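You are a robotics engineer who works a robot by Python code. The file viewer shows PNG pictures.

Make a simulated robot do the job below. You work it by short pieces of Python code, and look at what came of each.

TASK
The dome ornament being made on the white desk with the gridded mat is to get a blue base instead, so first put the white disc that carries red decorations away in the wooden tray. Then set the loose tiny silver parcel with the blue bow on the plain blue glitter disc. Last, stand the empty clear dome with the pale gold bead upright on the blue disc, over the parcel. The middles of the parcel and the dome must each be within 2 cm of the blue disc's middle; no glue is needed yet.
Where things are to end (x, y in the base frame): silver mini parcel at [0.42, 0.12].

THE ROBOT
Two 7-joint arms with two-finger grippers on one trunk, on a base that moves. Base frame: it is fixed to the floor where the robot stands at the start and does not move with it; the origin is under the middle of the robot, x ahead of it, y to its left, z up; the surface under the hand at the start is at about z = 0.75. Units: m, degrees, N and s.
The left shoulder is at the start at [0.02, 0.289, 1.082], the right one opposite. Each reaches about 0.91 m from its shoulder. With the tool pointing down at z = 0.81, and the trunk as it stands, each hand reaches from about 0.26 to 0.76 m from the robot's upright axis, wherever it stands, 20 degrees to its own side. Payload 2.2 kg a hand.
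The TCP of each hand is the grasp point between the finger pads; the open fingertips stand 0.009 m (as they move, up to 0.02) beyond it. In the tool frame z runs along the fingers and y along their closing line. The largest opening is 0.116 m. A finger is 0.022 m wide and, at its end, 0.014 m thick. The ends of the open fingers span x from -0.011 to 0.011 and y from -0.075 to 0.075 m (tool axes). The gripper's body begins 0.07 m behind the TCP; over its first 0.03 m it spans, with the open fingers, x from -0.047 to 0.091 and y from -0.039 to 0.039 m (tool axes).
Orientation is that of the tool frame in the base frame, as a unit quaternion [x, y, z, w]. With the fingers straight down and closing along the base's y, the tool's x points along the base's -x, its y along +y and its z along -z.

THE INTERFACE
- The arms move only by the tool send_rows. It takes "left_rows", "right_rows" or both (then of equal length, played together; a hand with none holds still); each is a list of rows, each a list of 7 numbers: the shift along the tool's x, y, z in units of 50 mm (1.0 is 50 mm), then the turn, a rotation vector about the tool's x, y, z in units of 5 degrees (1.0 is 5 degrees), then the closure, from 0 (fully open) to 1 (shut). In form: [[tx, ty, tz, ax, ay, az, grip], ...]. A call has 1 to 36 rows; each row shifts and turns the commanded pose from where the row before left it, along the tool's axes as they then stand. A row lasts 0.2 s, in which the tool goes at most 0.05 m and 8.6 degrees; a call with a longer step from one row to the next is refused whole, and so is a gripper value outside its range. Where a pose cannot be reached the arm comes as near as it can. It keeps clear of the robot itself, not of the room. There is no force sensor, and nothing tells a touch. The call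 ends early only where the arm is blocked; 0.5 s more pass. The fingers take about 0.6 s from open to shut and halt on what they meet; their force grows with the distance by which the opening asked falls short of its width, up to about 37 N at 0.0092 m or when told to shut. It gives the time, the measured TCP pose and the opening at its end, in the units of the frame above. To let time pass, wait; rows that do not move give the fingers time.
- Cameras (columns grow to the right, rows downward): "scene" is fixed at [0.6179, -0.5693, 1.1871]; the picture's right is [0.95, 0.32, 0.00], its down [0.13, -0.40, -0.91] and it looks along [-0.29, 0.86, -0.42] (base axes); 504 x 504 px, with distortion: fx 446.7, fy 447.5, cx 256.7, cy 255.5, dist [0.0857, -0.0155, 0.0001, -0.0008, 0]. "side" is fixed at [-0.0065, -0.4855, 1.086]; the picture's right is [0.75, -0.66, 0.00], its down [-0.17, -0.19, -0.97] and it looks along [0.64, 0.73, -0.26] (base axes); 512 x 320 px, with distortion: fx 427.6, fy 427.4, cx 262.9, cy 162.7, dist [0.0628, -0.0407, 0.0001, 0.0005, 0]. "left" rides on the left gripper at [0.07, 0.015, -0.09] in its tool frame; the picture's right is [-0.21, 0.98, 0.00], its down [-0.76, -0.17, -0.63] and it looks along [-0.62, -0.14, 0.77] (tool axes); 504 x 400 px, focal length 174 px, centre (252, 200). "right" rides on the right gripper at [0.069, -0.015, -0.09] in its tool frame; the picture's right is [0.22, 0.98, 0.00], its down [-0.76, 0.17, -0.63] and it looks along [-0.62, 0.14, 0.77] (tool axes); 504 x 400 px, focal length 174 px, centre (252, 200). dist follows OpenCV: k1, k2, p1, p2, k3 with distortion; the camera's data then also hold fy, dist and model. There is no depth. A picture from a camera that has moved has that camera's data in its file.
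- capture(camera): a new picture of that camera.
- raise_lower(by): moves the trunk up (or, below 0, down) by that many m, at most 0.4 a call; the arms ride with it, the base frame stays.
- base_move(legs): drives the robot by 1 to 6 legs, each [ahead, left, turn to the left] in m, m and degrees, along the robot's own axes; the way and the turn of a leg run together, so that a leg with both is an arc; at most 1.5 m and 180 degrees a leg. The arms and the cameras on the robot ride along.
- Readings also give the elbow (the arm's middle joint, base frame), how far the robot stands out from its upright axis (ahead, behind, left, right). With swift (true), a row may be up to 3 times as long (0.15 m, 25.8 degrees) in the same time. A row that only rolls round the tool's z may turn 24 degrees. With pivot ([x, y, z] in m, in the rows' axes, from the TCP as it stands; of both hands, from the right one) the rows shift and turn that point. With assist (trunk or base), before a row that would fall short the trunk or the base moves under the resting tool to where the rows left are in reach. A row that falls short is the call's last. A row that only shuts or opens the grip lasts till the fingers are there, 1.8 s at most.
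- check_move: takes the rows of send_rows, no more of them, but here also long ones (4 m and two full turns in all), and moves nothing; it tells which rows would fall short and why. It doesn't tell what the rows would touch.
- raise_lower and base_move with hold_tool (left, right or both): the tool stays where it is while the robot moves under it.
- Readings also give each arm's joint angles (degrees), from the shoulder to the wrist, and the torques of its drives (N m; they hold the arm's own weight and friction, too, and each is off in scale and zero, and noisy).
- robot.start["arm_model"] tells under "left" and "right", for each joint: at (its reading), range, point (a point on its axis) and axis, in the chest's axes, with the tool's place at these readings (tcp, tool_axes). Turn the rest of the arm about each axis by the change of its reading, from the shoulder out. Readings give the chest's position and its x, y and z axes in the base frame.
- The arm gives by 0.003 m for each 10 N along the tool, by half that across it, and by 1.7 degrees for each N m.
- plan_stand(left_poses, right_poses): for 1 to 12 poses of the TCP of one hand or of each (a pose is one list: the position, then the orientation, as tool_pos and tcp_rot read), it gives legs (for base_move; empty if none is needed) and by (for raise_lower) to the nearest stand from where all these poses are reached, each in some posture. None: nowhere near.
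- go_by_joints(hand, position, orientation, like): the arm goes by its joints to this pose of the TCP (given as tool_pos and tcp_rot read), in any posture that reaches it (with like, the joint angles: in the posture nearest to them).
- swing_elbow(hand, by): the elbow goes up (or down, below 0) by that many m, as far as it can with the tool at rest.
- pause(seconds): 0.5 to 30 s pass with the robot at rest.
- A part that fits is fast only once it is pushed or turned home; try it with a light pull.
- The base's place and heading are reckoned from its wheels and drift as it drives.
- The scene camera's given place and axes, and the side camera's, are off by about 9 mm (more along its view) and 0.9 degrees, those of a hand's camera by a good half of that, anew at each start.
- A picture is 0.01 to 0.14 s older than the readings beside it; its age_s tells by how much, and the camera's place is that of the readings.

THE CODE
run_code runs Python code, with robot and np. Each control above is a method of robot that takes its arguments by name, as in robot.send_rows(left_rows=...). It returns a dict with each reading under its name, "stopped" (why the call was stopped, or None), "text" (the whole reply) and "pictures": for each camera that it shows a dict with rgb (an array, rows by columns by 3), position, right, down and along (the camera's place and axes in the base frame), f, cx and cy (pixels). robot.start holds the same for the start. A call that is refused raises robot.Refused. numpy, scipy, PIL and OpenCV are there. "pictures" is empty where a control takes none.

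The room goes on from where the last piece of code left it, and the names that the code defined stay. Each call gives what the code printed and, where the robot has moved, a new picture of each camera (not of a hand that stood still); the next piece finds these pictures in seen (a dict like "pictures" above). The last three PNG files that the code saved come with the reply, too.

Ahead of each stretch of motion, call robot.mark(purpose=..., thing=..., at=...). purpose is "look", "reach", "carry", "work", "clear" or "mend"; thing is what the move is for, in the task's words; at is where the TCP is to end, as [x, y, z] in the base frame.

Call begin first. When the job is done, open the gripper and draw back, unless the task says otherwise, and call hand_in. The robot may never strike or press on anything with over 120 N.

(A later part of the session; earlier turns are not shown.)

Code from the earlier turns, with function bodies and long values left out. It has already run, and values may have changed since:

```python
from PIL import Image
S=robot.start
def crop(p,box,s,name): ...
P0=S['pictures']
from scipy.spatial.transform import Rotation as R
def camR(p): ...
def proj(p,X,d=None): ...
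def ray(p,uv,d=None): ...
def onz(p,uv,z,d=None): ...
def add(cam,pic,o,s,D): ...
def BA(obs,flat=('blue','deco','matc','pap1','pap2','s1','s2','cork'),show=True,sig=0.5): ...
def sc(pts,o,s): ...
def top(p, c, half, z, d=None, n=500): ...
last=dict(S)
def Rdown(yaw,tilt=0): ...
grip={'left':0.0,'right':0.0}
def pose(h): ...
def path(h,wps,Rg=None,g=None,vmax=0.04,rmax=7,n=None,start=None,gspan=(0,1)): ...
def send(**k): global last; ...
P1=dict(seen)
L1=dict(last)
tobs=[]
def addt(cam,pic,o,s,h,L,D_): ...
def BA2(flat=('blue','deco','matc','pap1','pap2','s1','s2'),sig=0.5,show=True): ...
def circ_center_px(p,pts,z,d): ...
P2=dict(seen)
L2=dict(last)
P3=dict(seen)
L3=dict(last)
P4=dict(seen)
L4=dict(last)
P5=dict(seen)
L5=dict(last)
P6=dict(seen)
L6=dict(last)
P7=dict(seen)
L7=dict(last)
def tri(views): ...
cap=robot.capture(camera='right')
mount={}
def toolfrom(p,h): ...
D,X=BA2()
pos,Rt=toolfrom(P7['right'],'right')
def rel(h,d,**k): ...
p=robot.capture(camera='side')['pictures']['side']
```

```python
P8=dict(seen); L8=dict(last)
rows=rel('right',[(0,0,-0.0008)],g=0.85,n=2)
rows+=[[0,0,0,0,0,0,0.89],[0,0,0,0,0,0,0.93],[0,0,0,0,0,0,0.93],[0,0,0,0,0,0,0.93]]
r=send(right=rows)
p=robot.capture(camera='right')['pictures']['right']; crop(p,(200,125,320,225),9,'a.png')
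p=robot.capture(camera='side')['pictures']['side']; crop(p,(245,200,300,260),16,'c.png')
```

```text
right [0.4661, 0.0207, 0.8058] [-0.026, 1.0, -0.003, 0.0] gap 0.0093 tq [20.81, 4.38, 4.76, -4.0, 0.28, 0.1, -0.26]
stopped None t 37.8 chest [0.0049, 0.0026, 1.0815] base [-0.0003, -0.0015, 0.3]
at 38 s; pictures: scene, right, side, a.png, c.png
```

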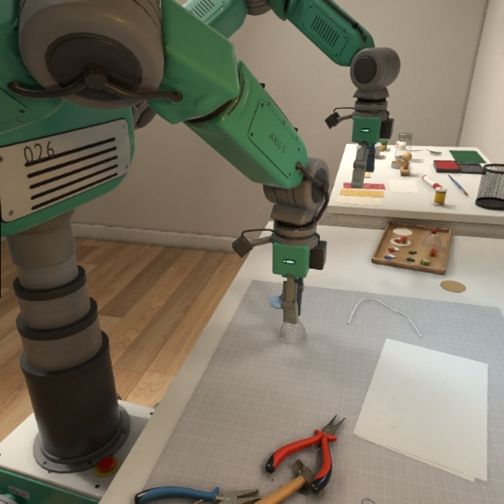

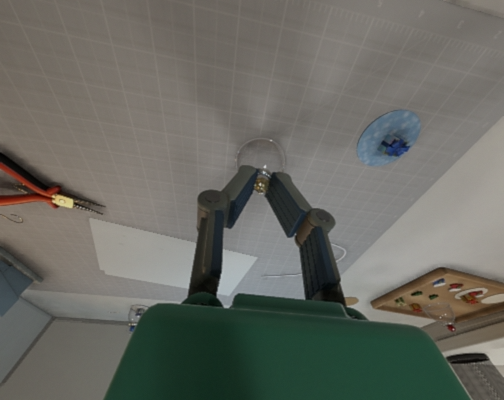

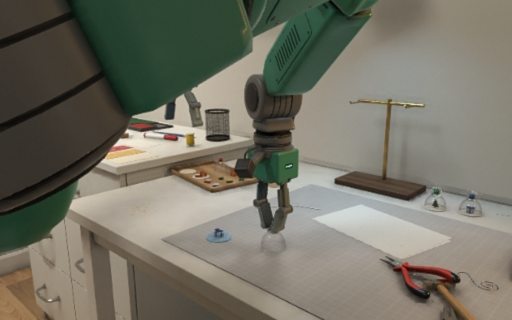

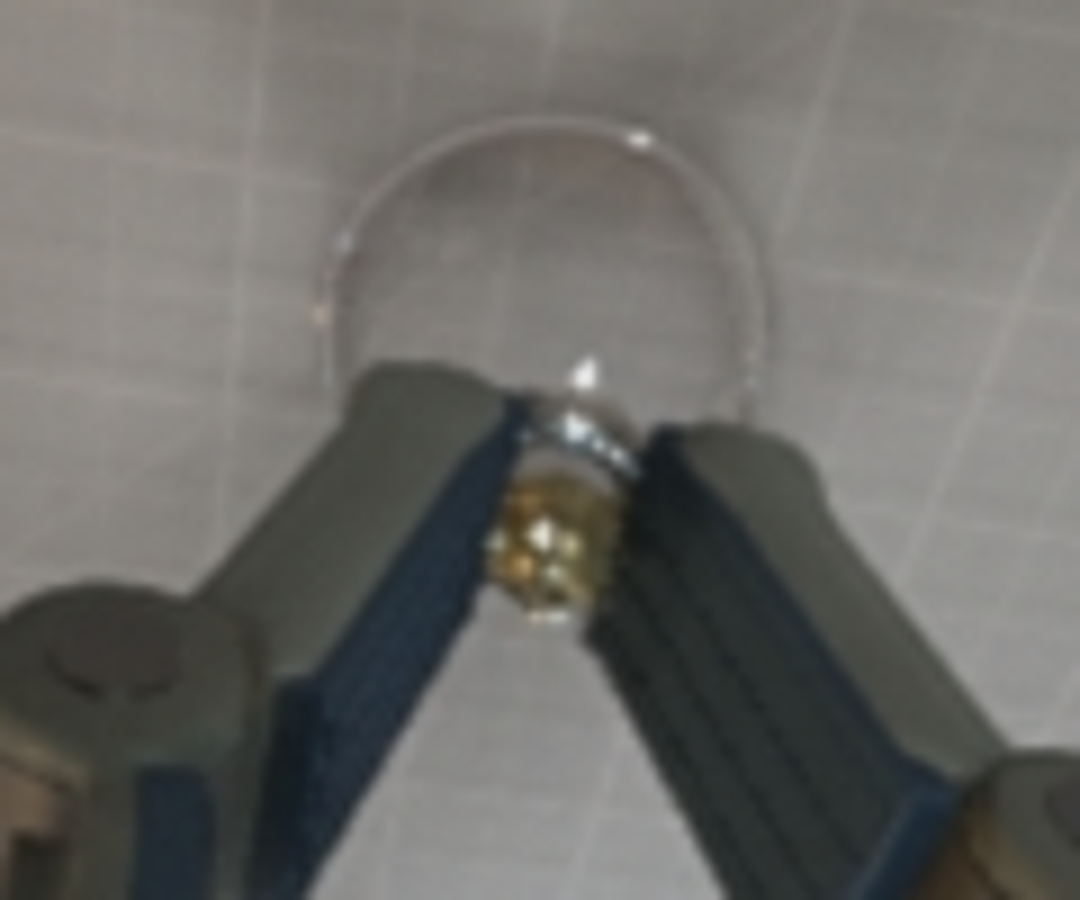

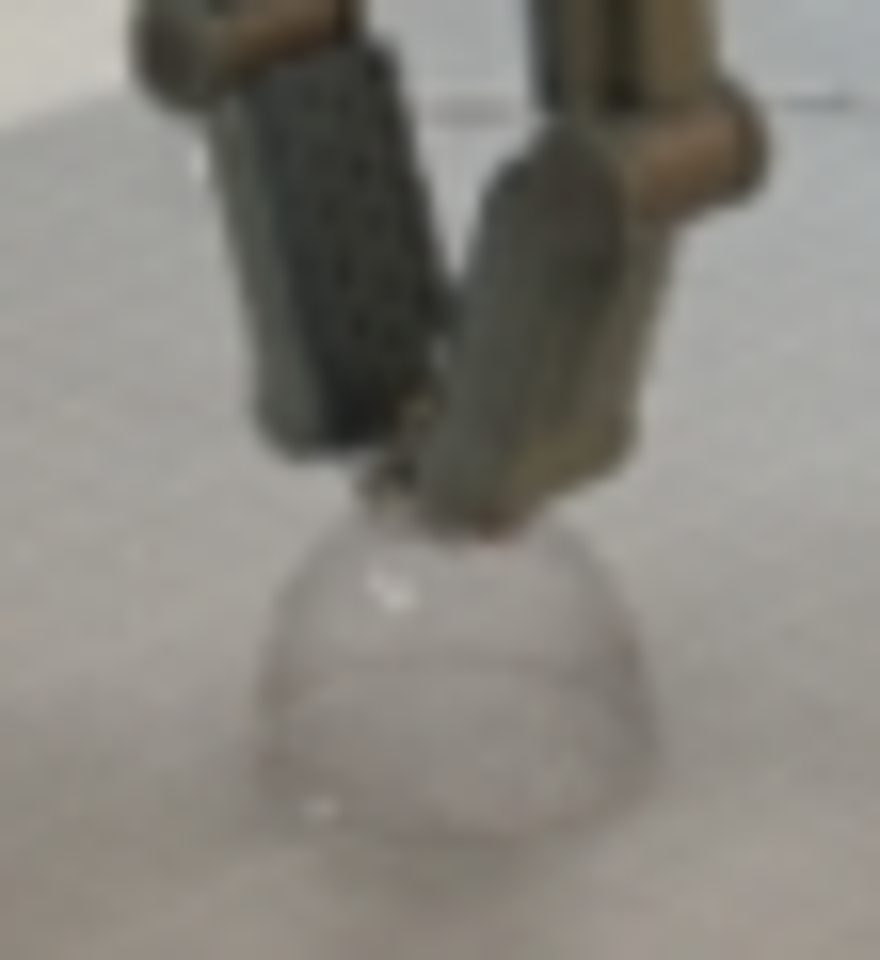

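```python
P9=dict(seen)
print('rim',circ_center_px(P9['right'],sc([(320,312),(345,240),(440,148),(550,120),(640,138),(735,225),(762,320),(330,400)],(200,125),9),0.754,D['right']))
print('blue',circ_center_px(P7['right'],sc([(128,540),(772,320),(570,137),(330,755),(280,268),(620,630),(720,185),(175,690)],(335,90),12),0.7549,D['right']))
dv=X['blue']-X['bead']; print(dv)
robot.mark(purpose='carry',thing='clear dome with the pale gold bead',at=[0.420,0.116,0.807])
rows=rel('right',[(-0.001,0.002,0.018),(-0.022,0.046,0.04),(dv[0],dv[1],0.024)],n=12)
r=send(right=rows)
p=robot.capture(camera='right')['pictures']['right']; crop(p,(200,105,320,215),9,'a.png')
p=robot.capture(camera='scene')['pictures']['scene']; crop(p,(255,255,310,320),14,'b.png')
p=robot.capture(camera='side')['pictures']['side']; crop(p,(190,185,250,250),15,'c.png')
```

```text
rim (array([260.00154909, 163.0732081 ]), array([0.46858732, 0.02193589]), np.float64(0.022319160615399194))
blue (array([371.72459431, 129.4893236 ]), array([0.42035034, 0.11643585]), np.float64(0.0231508769298711))
[-0.0463554   0.09522601 -0.03475166]
right [0.4204, 0.1135, 0.8308] [-0.025, 1.0, -0.003, 0.0] gap 0.0093 tq [18.92, 6.99, 4.54, -4.31, 0.17, 0.21, -0.29]
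stopped None t 40.5 chest [0.005, 0.0033, 1.0804] base [-0.0003, -0.0015, 0.3]
at 41 s; pictures: scene, right, side, a.png, b.png, c.png
```

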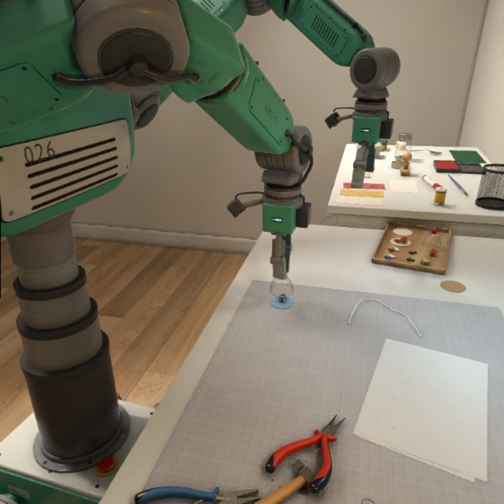

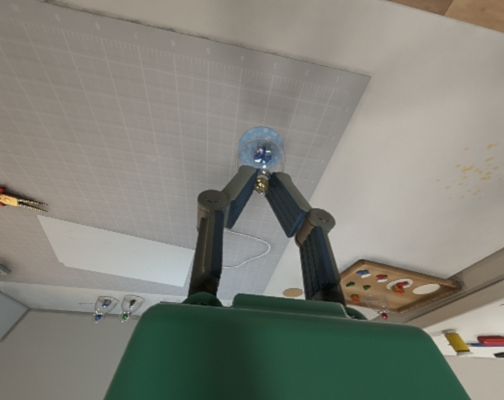

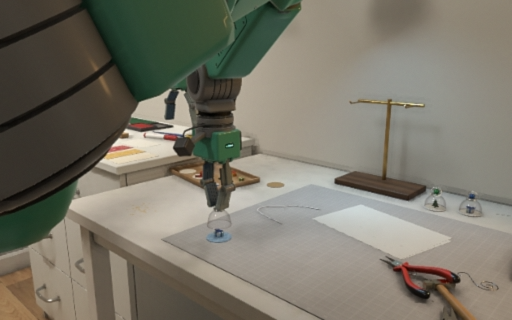

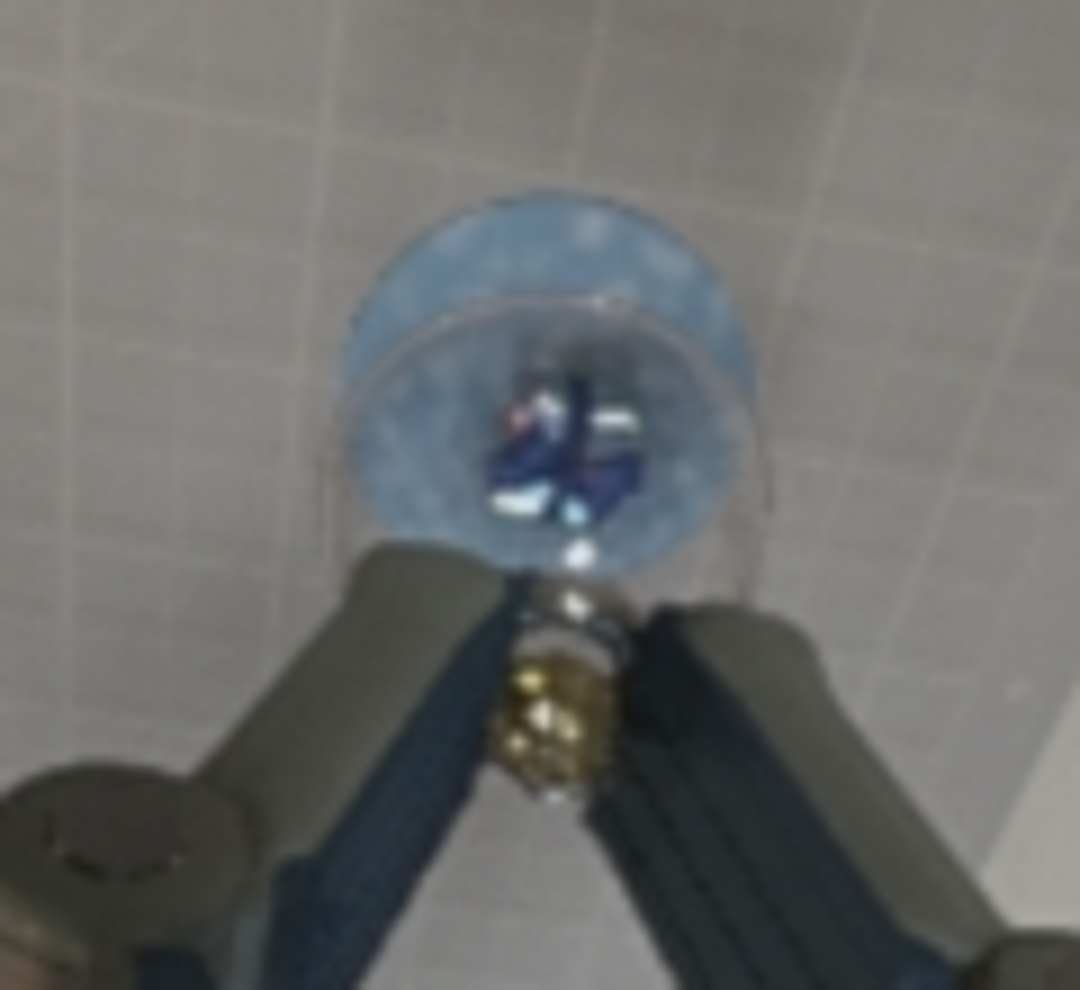

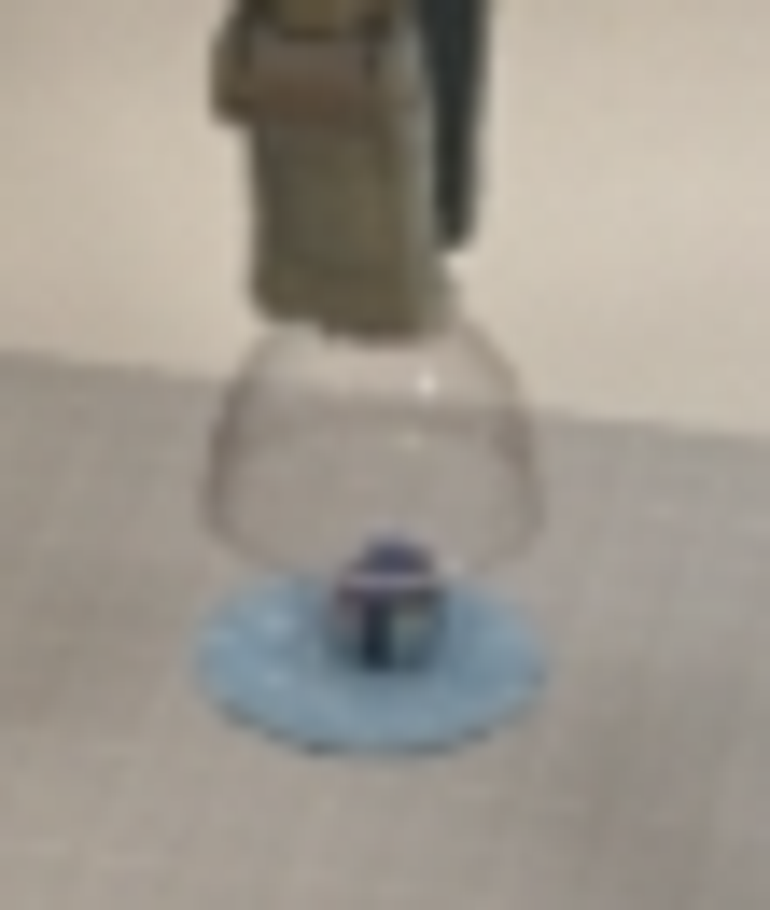

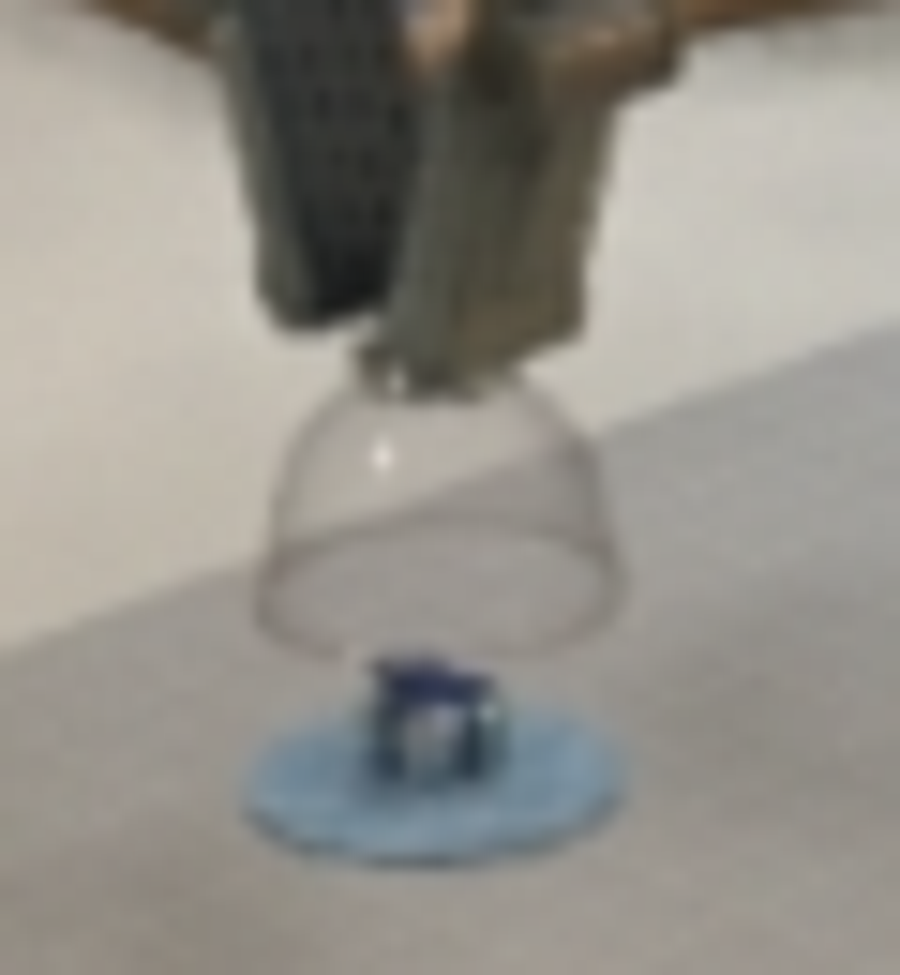

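```python
P10=dict(seen)
uvb,cb,rb=circ_center_px(P10['right'],sc([(342,385),(360,300),(440,222),(550,192),(660,218),(730,290),(752,370),(720,500),(640,570),(375,510)],(200,105),9),0.7549,D['right'])
uvr,cr,rr=circ_center_px(P10['right'],sc([(322,490),(345,420),(440,326),(550,298),(615,303),(735,400),(766,495),(330,570)],(200,105),9),0.778,D['right'])
print(cb,rb,cr,rr)
B=tri([(P10['scene'],sc([(371,665)],(255,255),14),D['scene']),(P10['side'],sc([(435,782)],(190,185),15),D['side']),(P10['right'],uvb,D['right'])])
Rm=tri([(P10['scene'],sc([(373,495)],(255,255),14),D['scene']),(P10['side'],sc([(440,592)],(190,185),15),D['side']),(P10['right'],uvr,D['right'])])
print(B,Rm,(B-Rm)*1000)
```

```text
[0.42038173 0.11570112] 0.023163560053291097 [0.42233308 0.11516012] 0.022249272417651848
[0.42035254 0.11582014 0.75348866] [0.42077819 0.11460873 0.7794066 ] [ -0.42565016   1.21140802 -25.9179336 ]
at 41 s; pictures: none, as the robot has not moved
```

```python
r=send(right=rel('right',[(-0.0008,0.001,-0.010),(-0.0008,0.001,-0.0243)],n=7))
p=robot.capture(camera='right')['pictures']['right']; crop(p,(200,125,320,225),9,'a.png')
p=robot.capture(camera='scene')['pictures']['scene']; crop(p,(255,255,310,320),14,'b.png')
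p=robot.capture(camera='side')['pictures']['side']; crop(p,(190,185,250,250),15,'c.png')
```

```text
right [0.4195, 0.1153, 0.8073] [-0.026, 1.0, -0.003, 0.0] gap 0.0093 tq [18.97, 6.5, 4.06, -4.02, 0.28, 0.22, -0.25]
stopped None t 42.2 chest [0.005, 0.0033, 1.0804] base [-0.0003, -0.0015, 0.3]
at 42 s; pictures: scene, right, side, a.png, b.png, c.png
```

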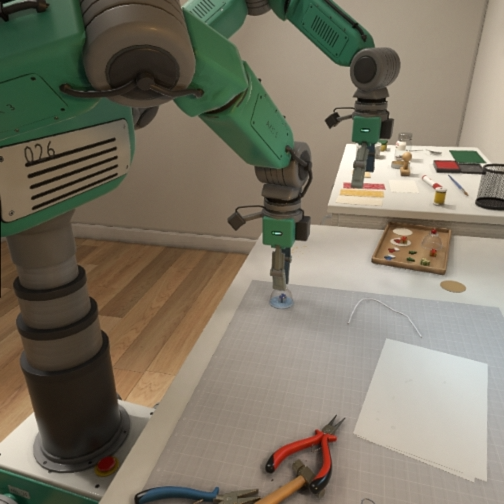

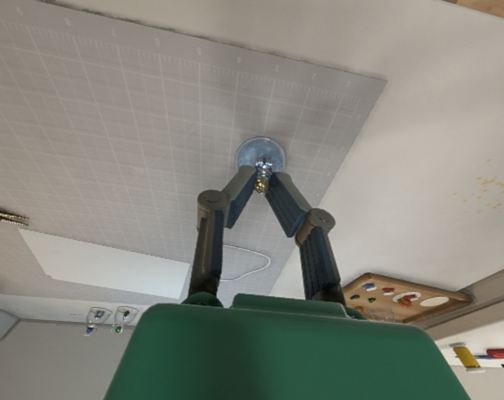

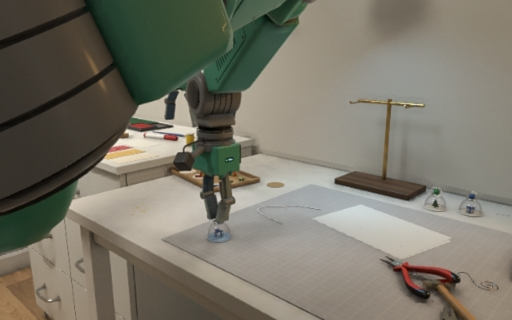

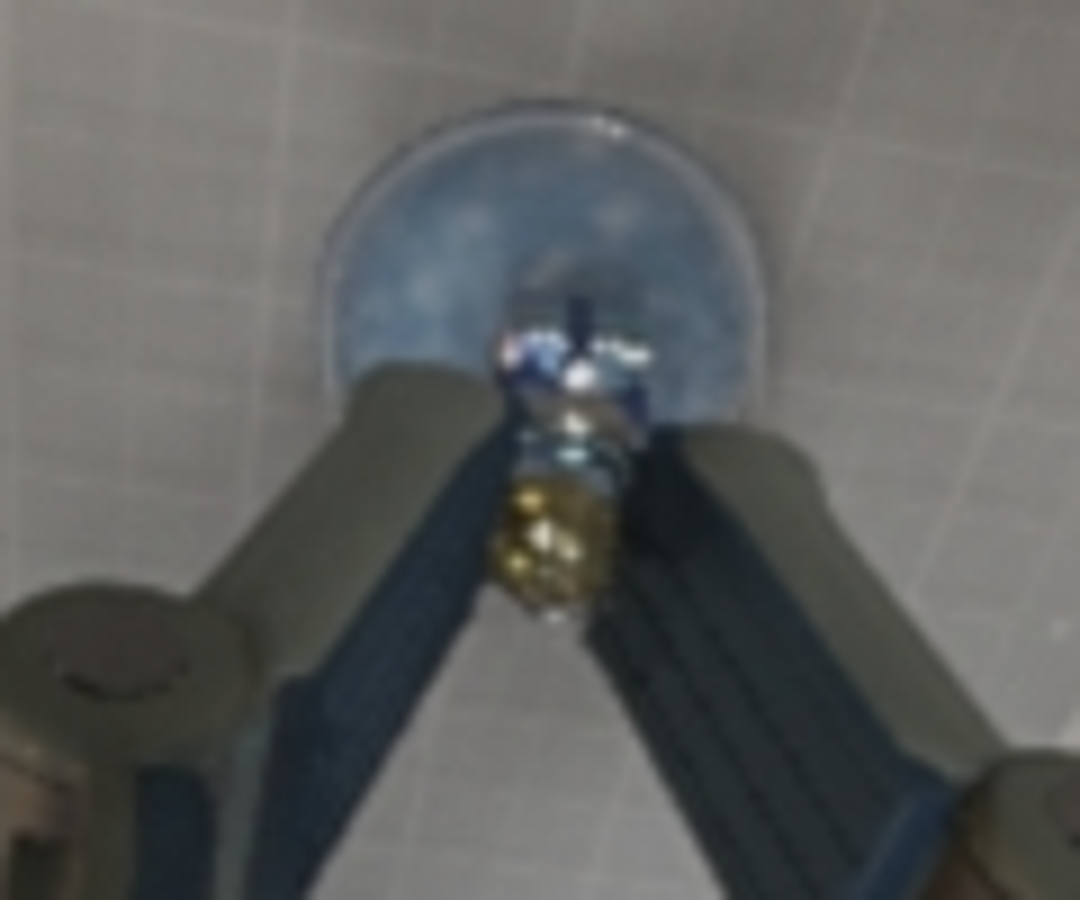

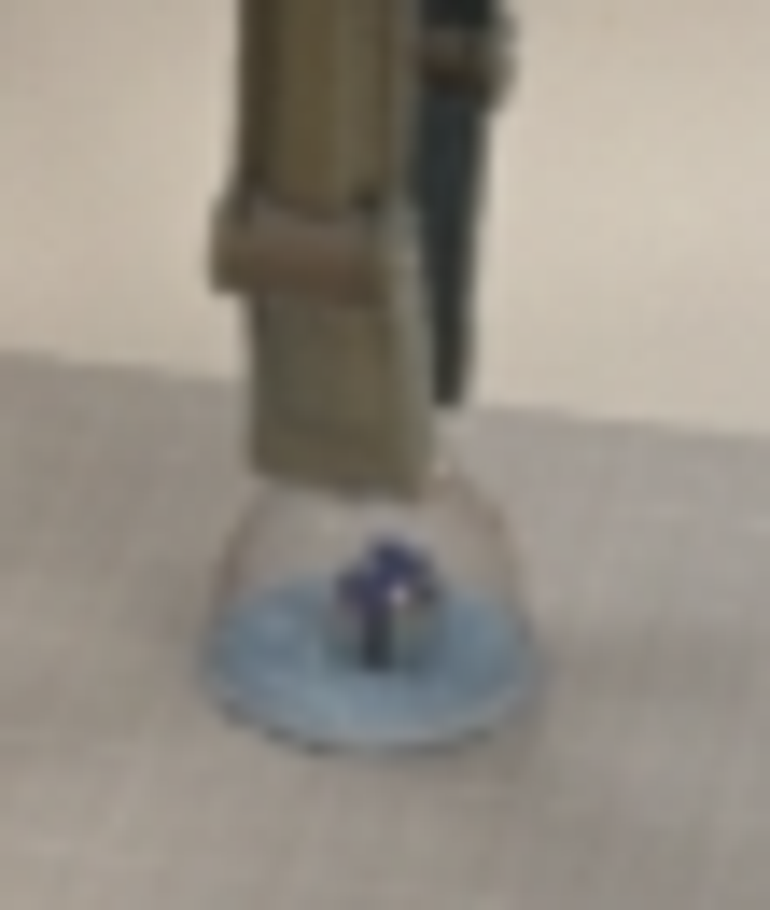

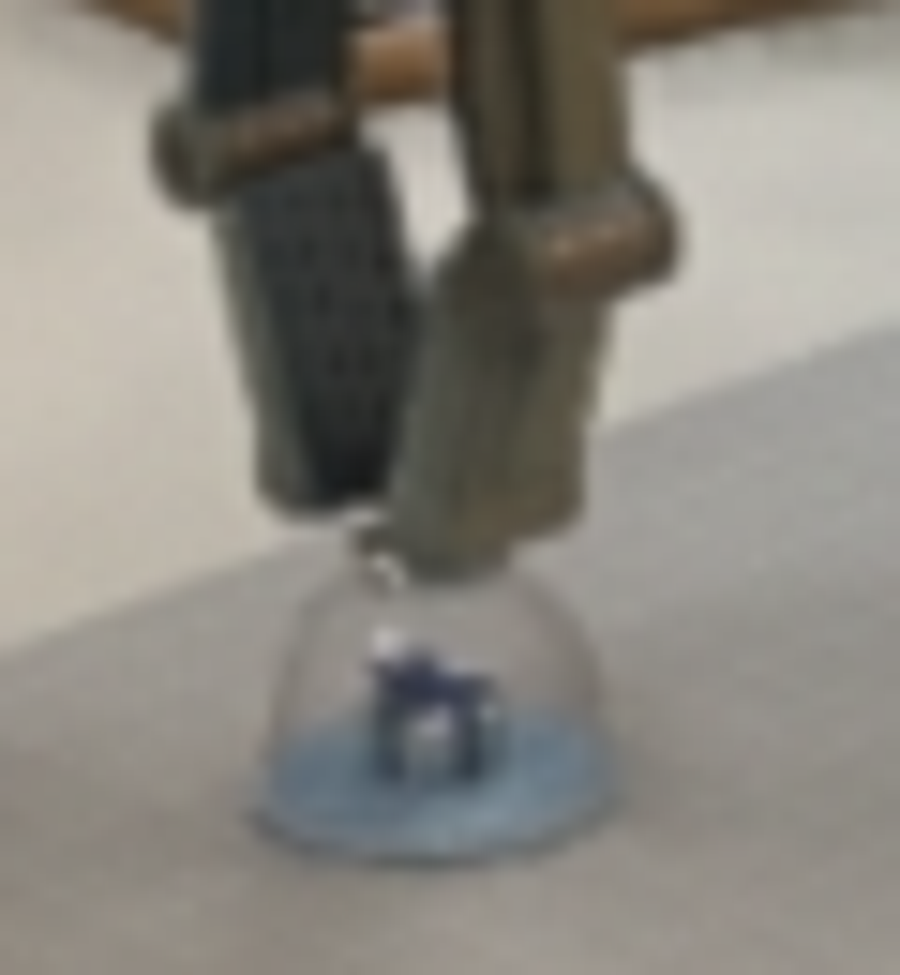

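```python
robot.mark(purpose='clear',thing='clear dome with the pale gold bead',at=[0.40,-0.03,0.94])
rows=[[0,0,0.014,0,0,0,0.93],[0,0,0,0,0,0,0.88],[0,0,0,0,0,0,0.80],[0,0,0,0,0,0,0.72],[0,0,0,0,0,0,0.68],[0,0,0,0,0,0,0.66]]
grip['right']=0.66
p0,_=pose('right')
rows+=path('right',[p0+np.array([0,0,0.03]),p0+np.array([-0.003,-0.02,0.075]),(0.40,-0.03,0.94)],g=0.0,n=12,gspan=(0.3,1))
r=send(right=rows)
p=robot.capture(camera='right')['pictures']['right']; uv=proj(p,X['blue'],D['right'])[0].astype(int); crop(p,(uv[0]-35,uv[1]-30,uv[0]+35,uv[1]+40),13,'a.png'); print(uv)
p=robot.capture(camera='scene')['pictures']['scene']; crop(p,(255,260,310,320),15,'b.png')
p=robot.capture(camera='side')['pictures']['side']; crop(p,(190,195,250,250),15,'c.png')
```

```text
right [0.3994, -0.0301, 0.9374] [-0.027, 1.0, -0.003, 0.0] gap 0.1144 tq [17.89, 4.8, 4.74, -4.46, 0.23, 0.22, -0.25]
stopped None t 46.7 chest [0.0051, 0.0022, 1.0808] base [-0.0003, -0.0015, 0.3]
[336 158]
at 47 s; pictures: scene, right, side, a.png, b.png, c.png
```

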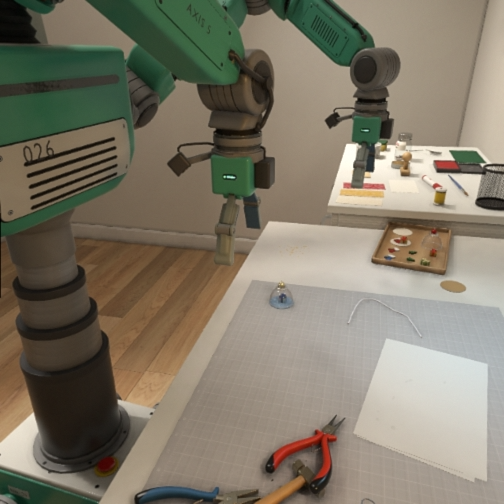

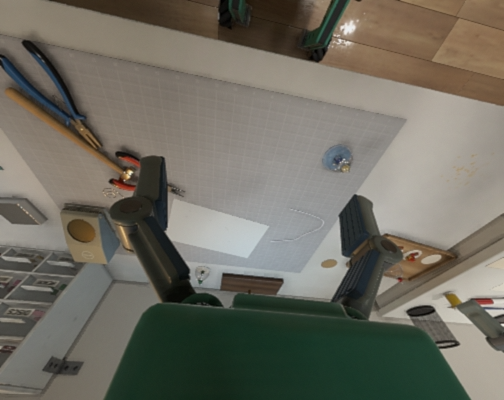

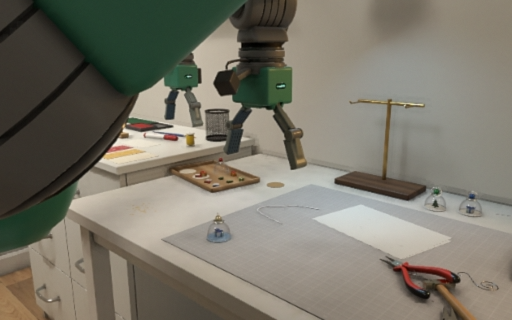

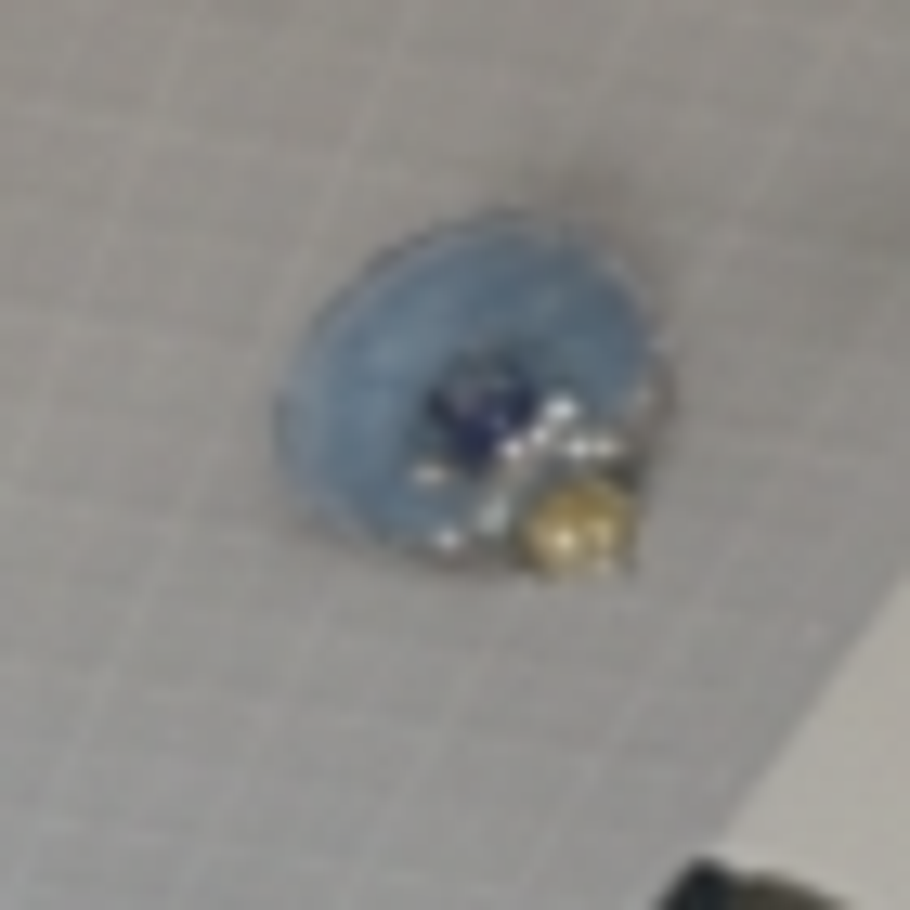

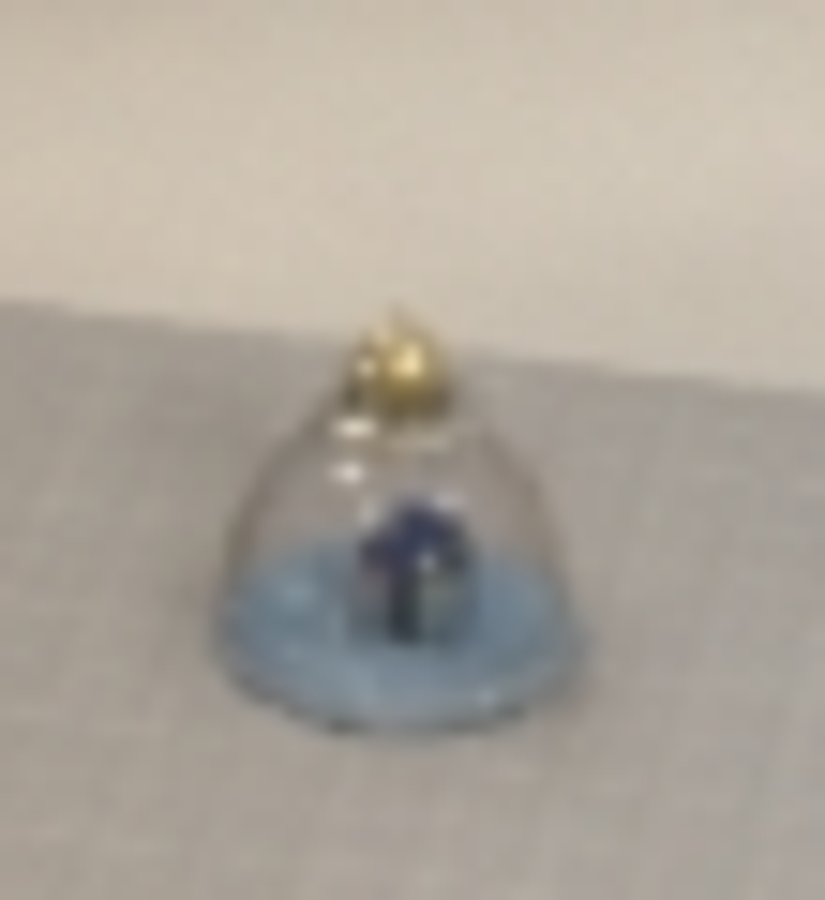

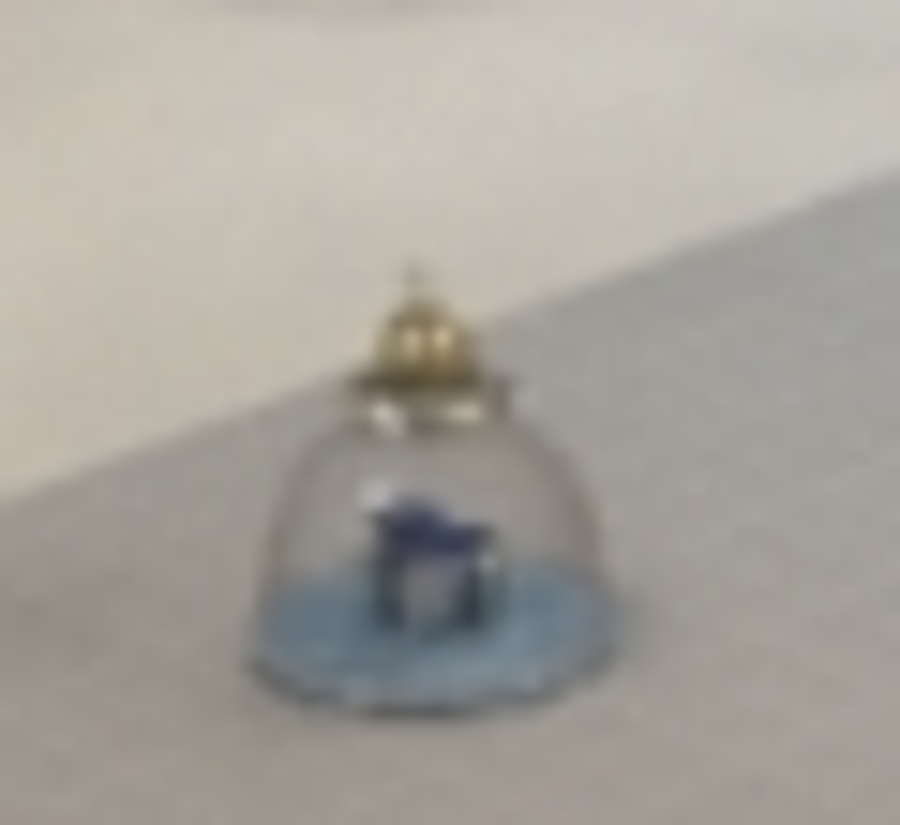

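```python
F=dict(seen)
o=(336-35,158-30)
bead=tri([(F['scene'],sc([(400,368)],(255,260),15),D['scene']),(F['side'],sc([(426,348)],(190,195),15),D['side']),(F['right'],sc([(578,528)],o,13),D['right'])])
bow=tri([(F['scene'],sc([(412,540)],(255,260),15),D['scene']),(F['side'],sc([(430,530)],(190,195),15),D['side'])])
disc=tri([(F['scene'],sc([(398,636)],(255,260),15),D['scene']),(F['side'],sc([(435,632)],(190,195),15),D['side'])])
print('bead',bead,'bow',bow,'disc',disc)
print('dome off mm',np.linalg.norm((bead-disc)[:2])*1000,'parcel off mm',np.linalg.norm((bow-disc)[:2])*1000)
a=Image.fromarray(np.hstack([P0['scene']['rgb'][130:504,130:504],F['scene']['rgb'][130:504,130:504]])); a.resize((a.width*2,a.height*2),Image.BICUBIC).save('a.png')
p=robot.capture(camera='left')['pictures']['left']; crop(p,(0,50,400,250),3,'b.png')
```

```text
bead [0.41950381 0.1158536  0.79084708] bow [0.42109374 0.1177465  0.76611541] disc [0.42006507 0.11581524 0.75347044]
dome off mm 0.5625704617580608 parcel off mm 2.1881281583804917
at 47 s; pictures: a.png, b.png
```

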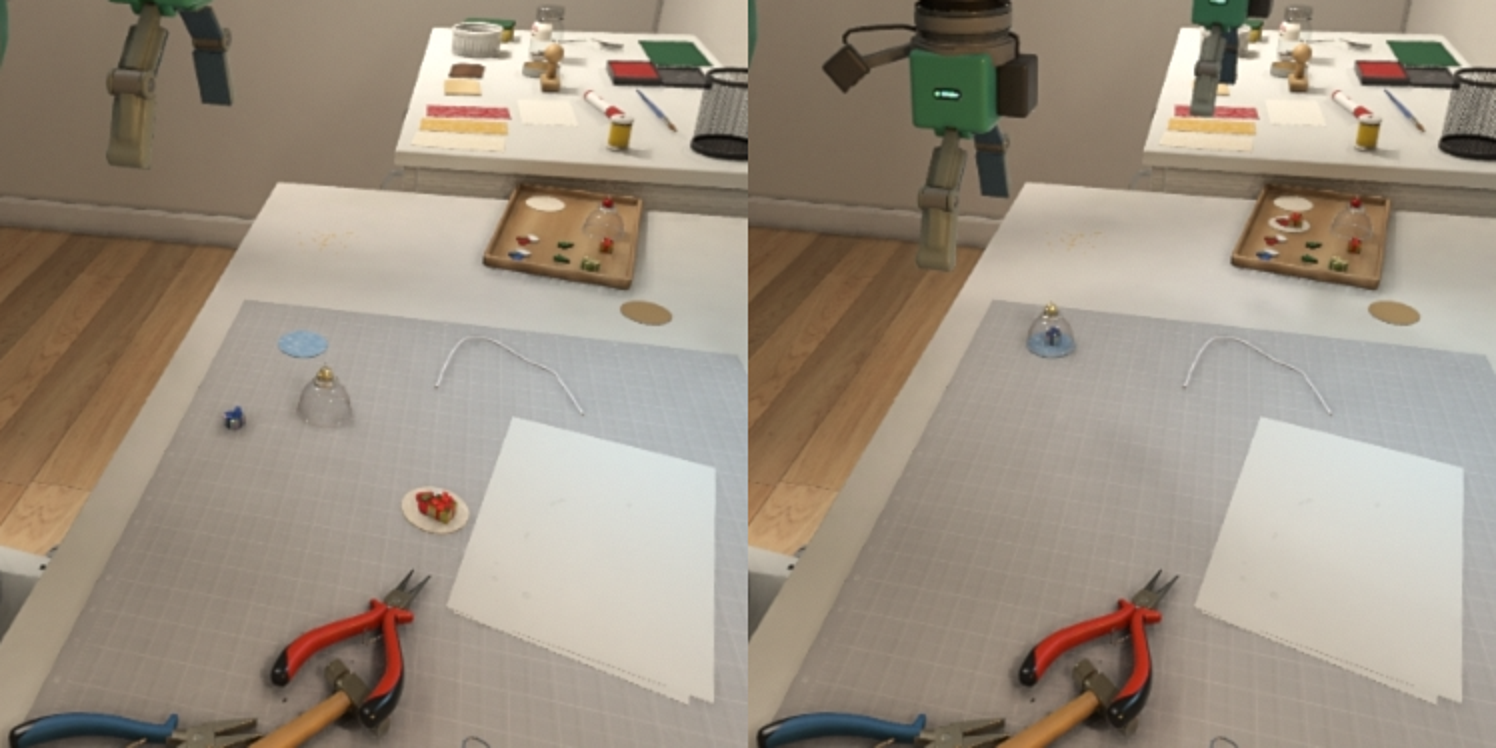

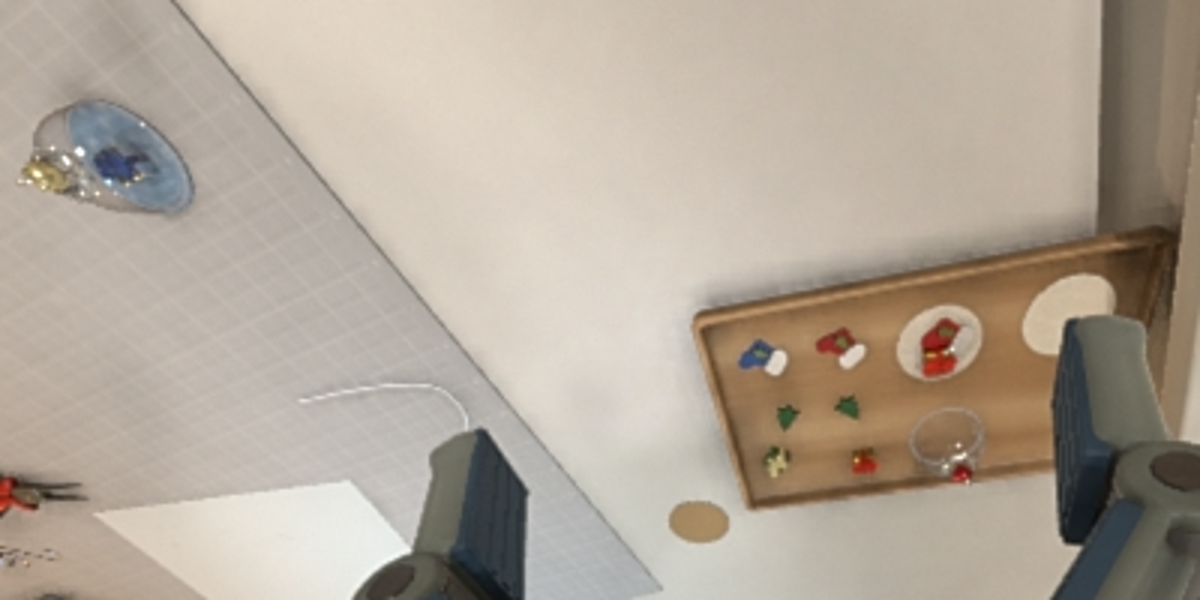

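Request:
hand_in()

```text
Handed in.
```

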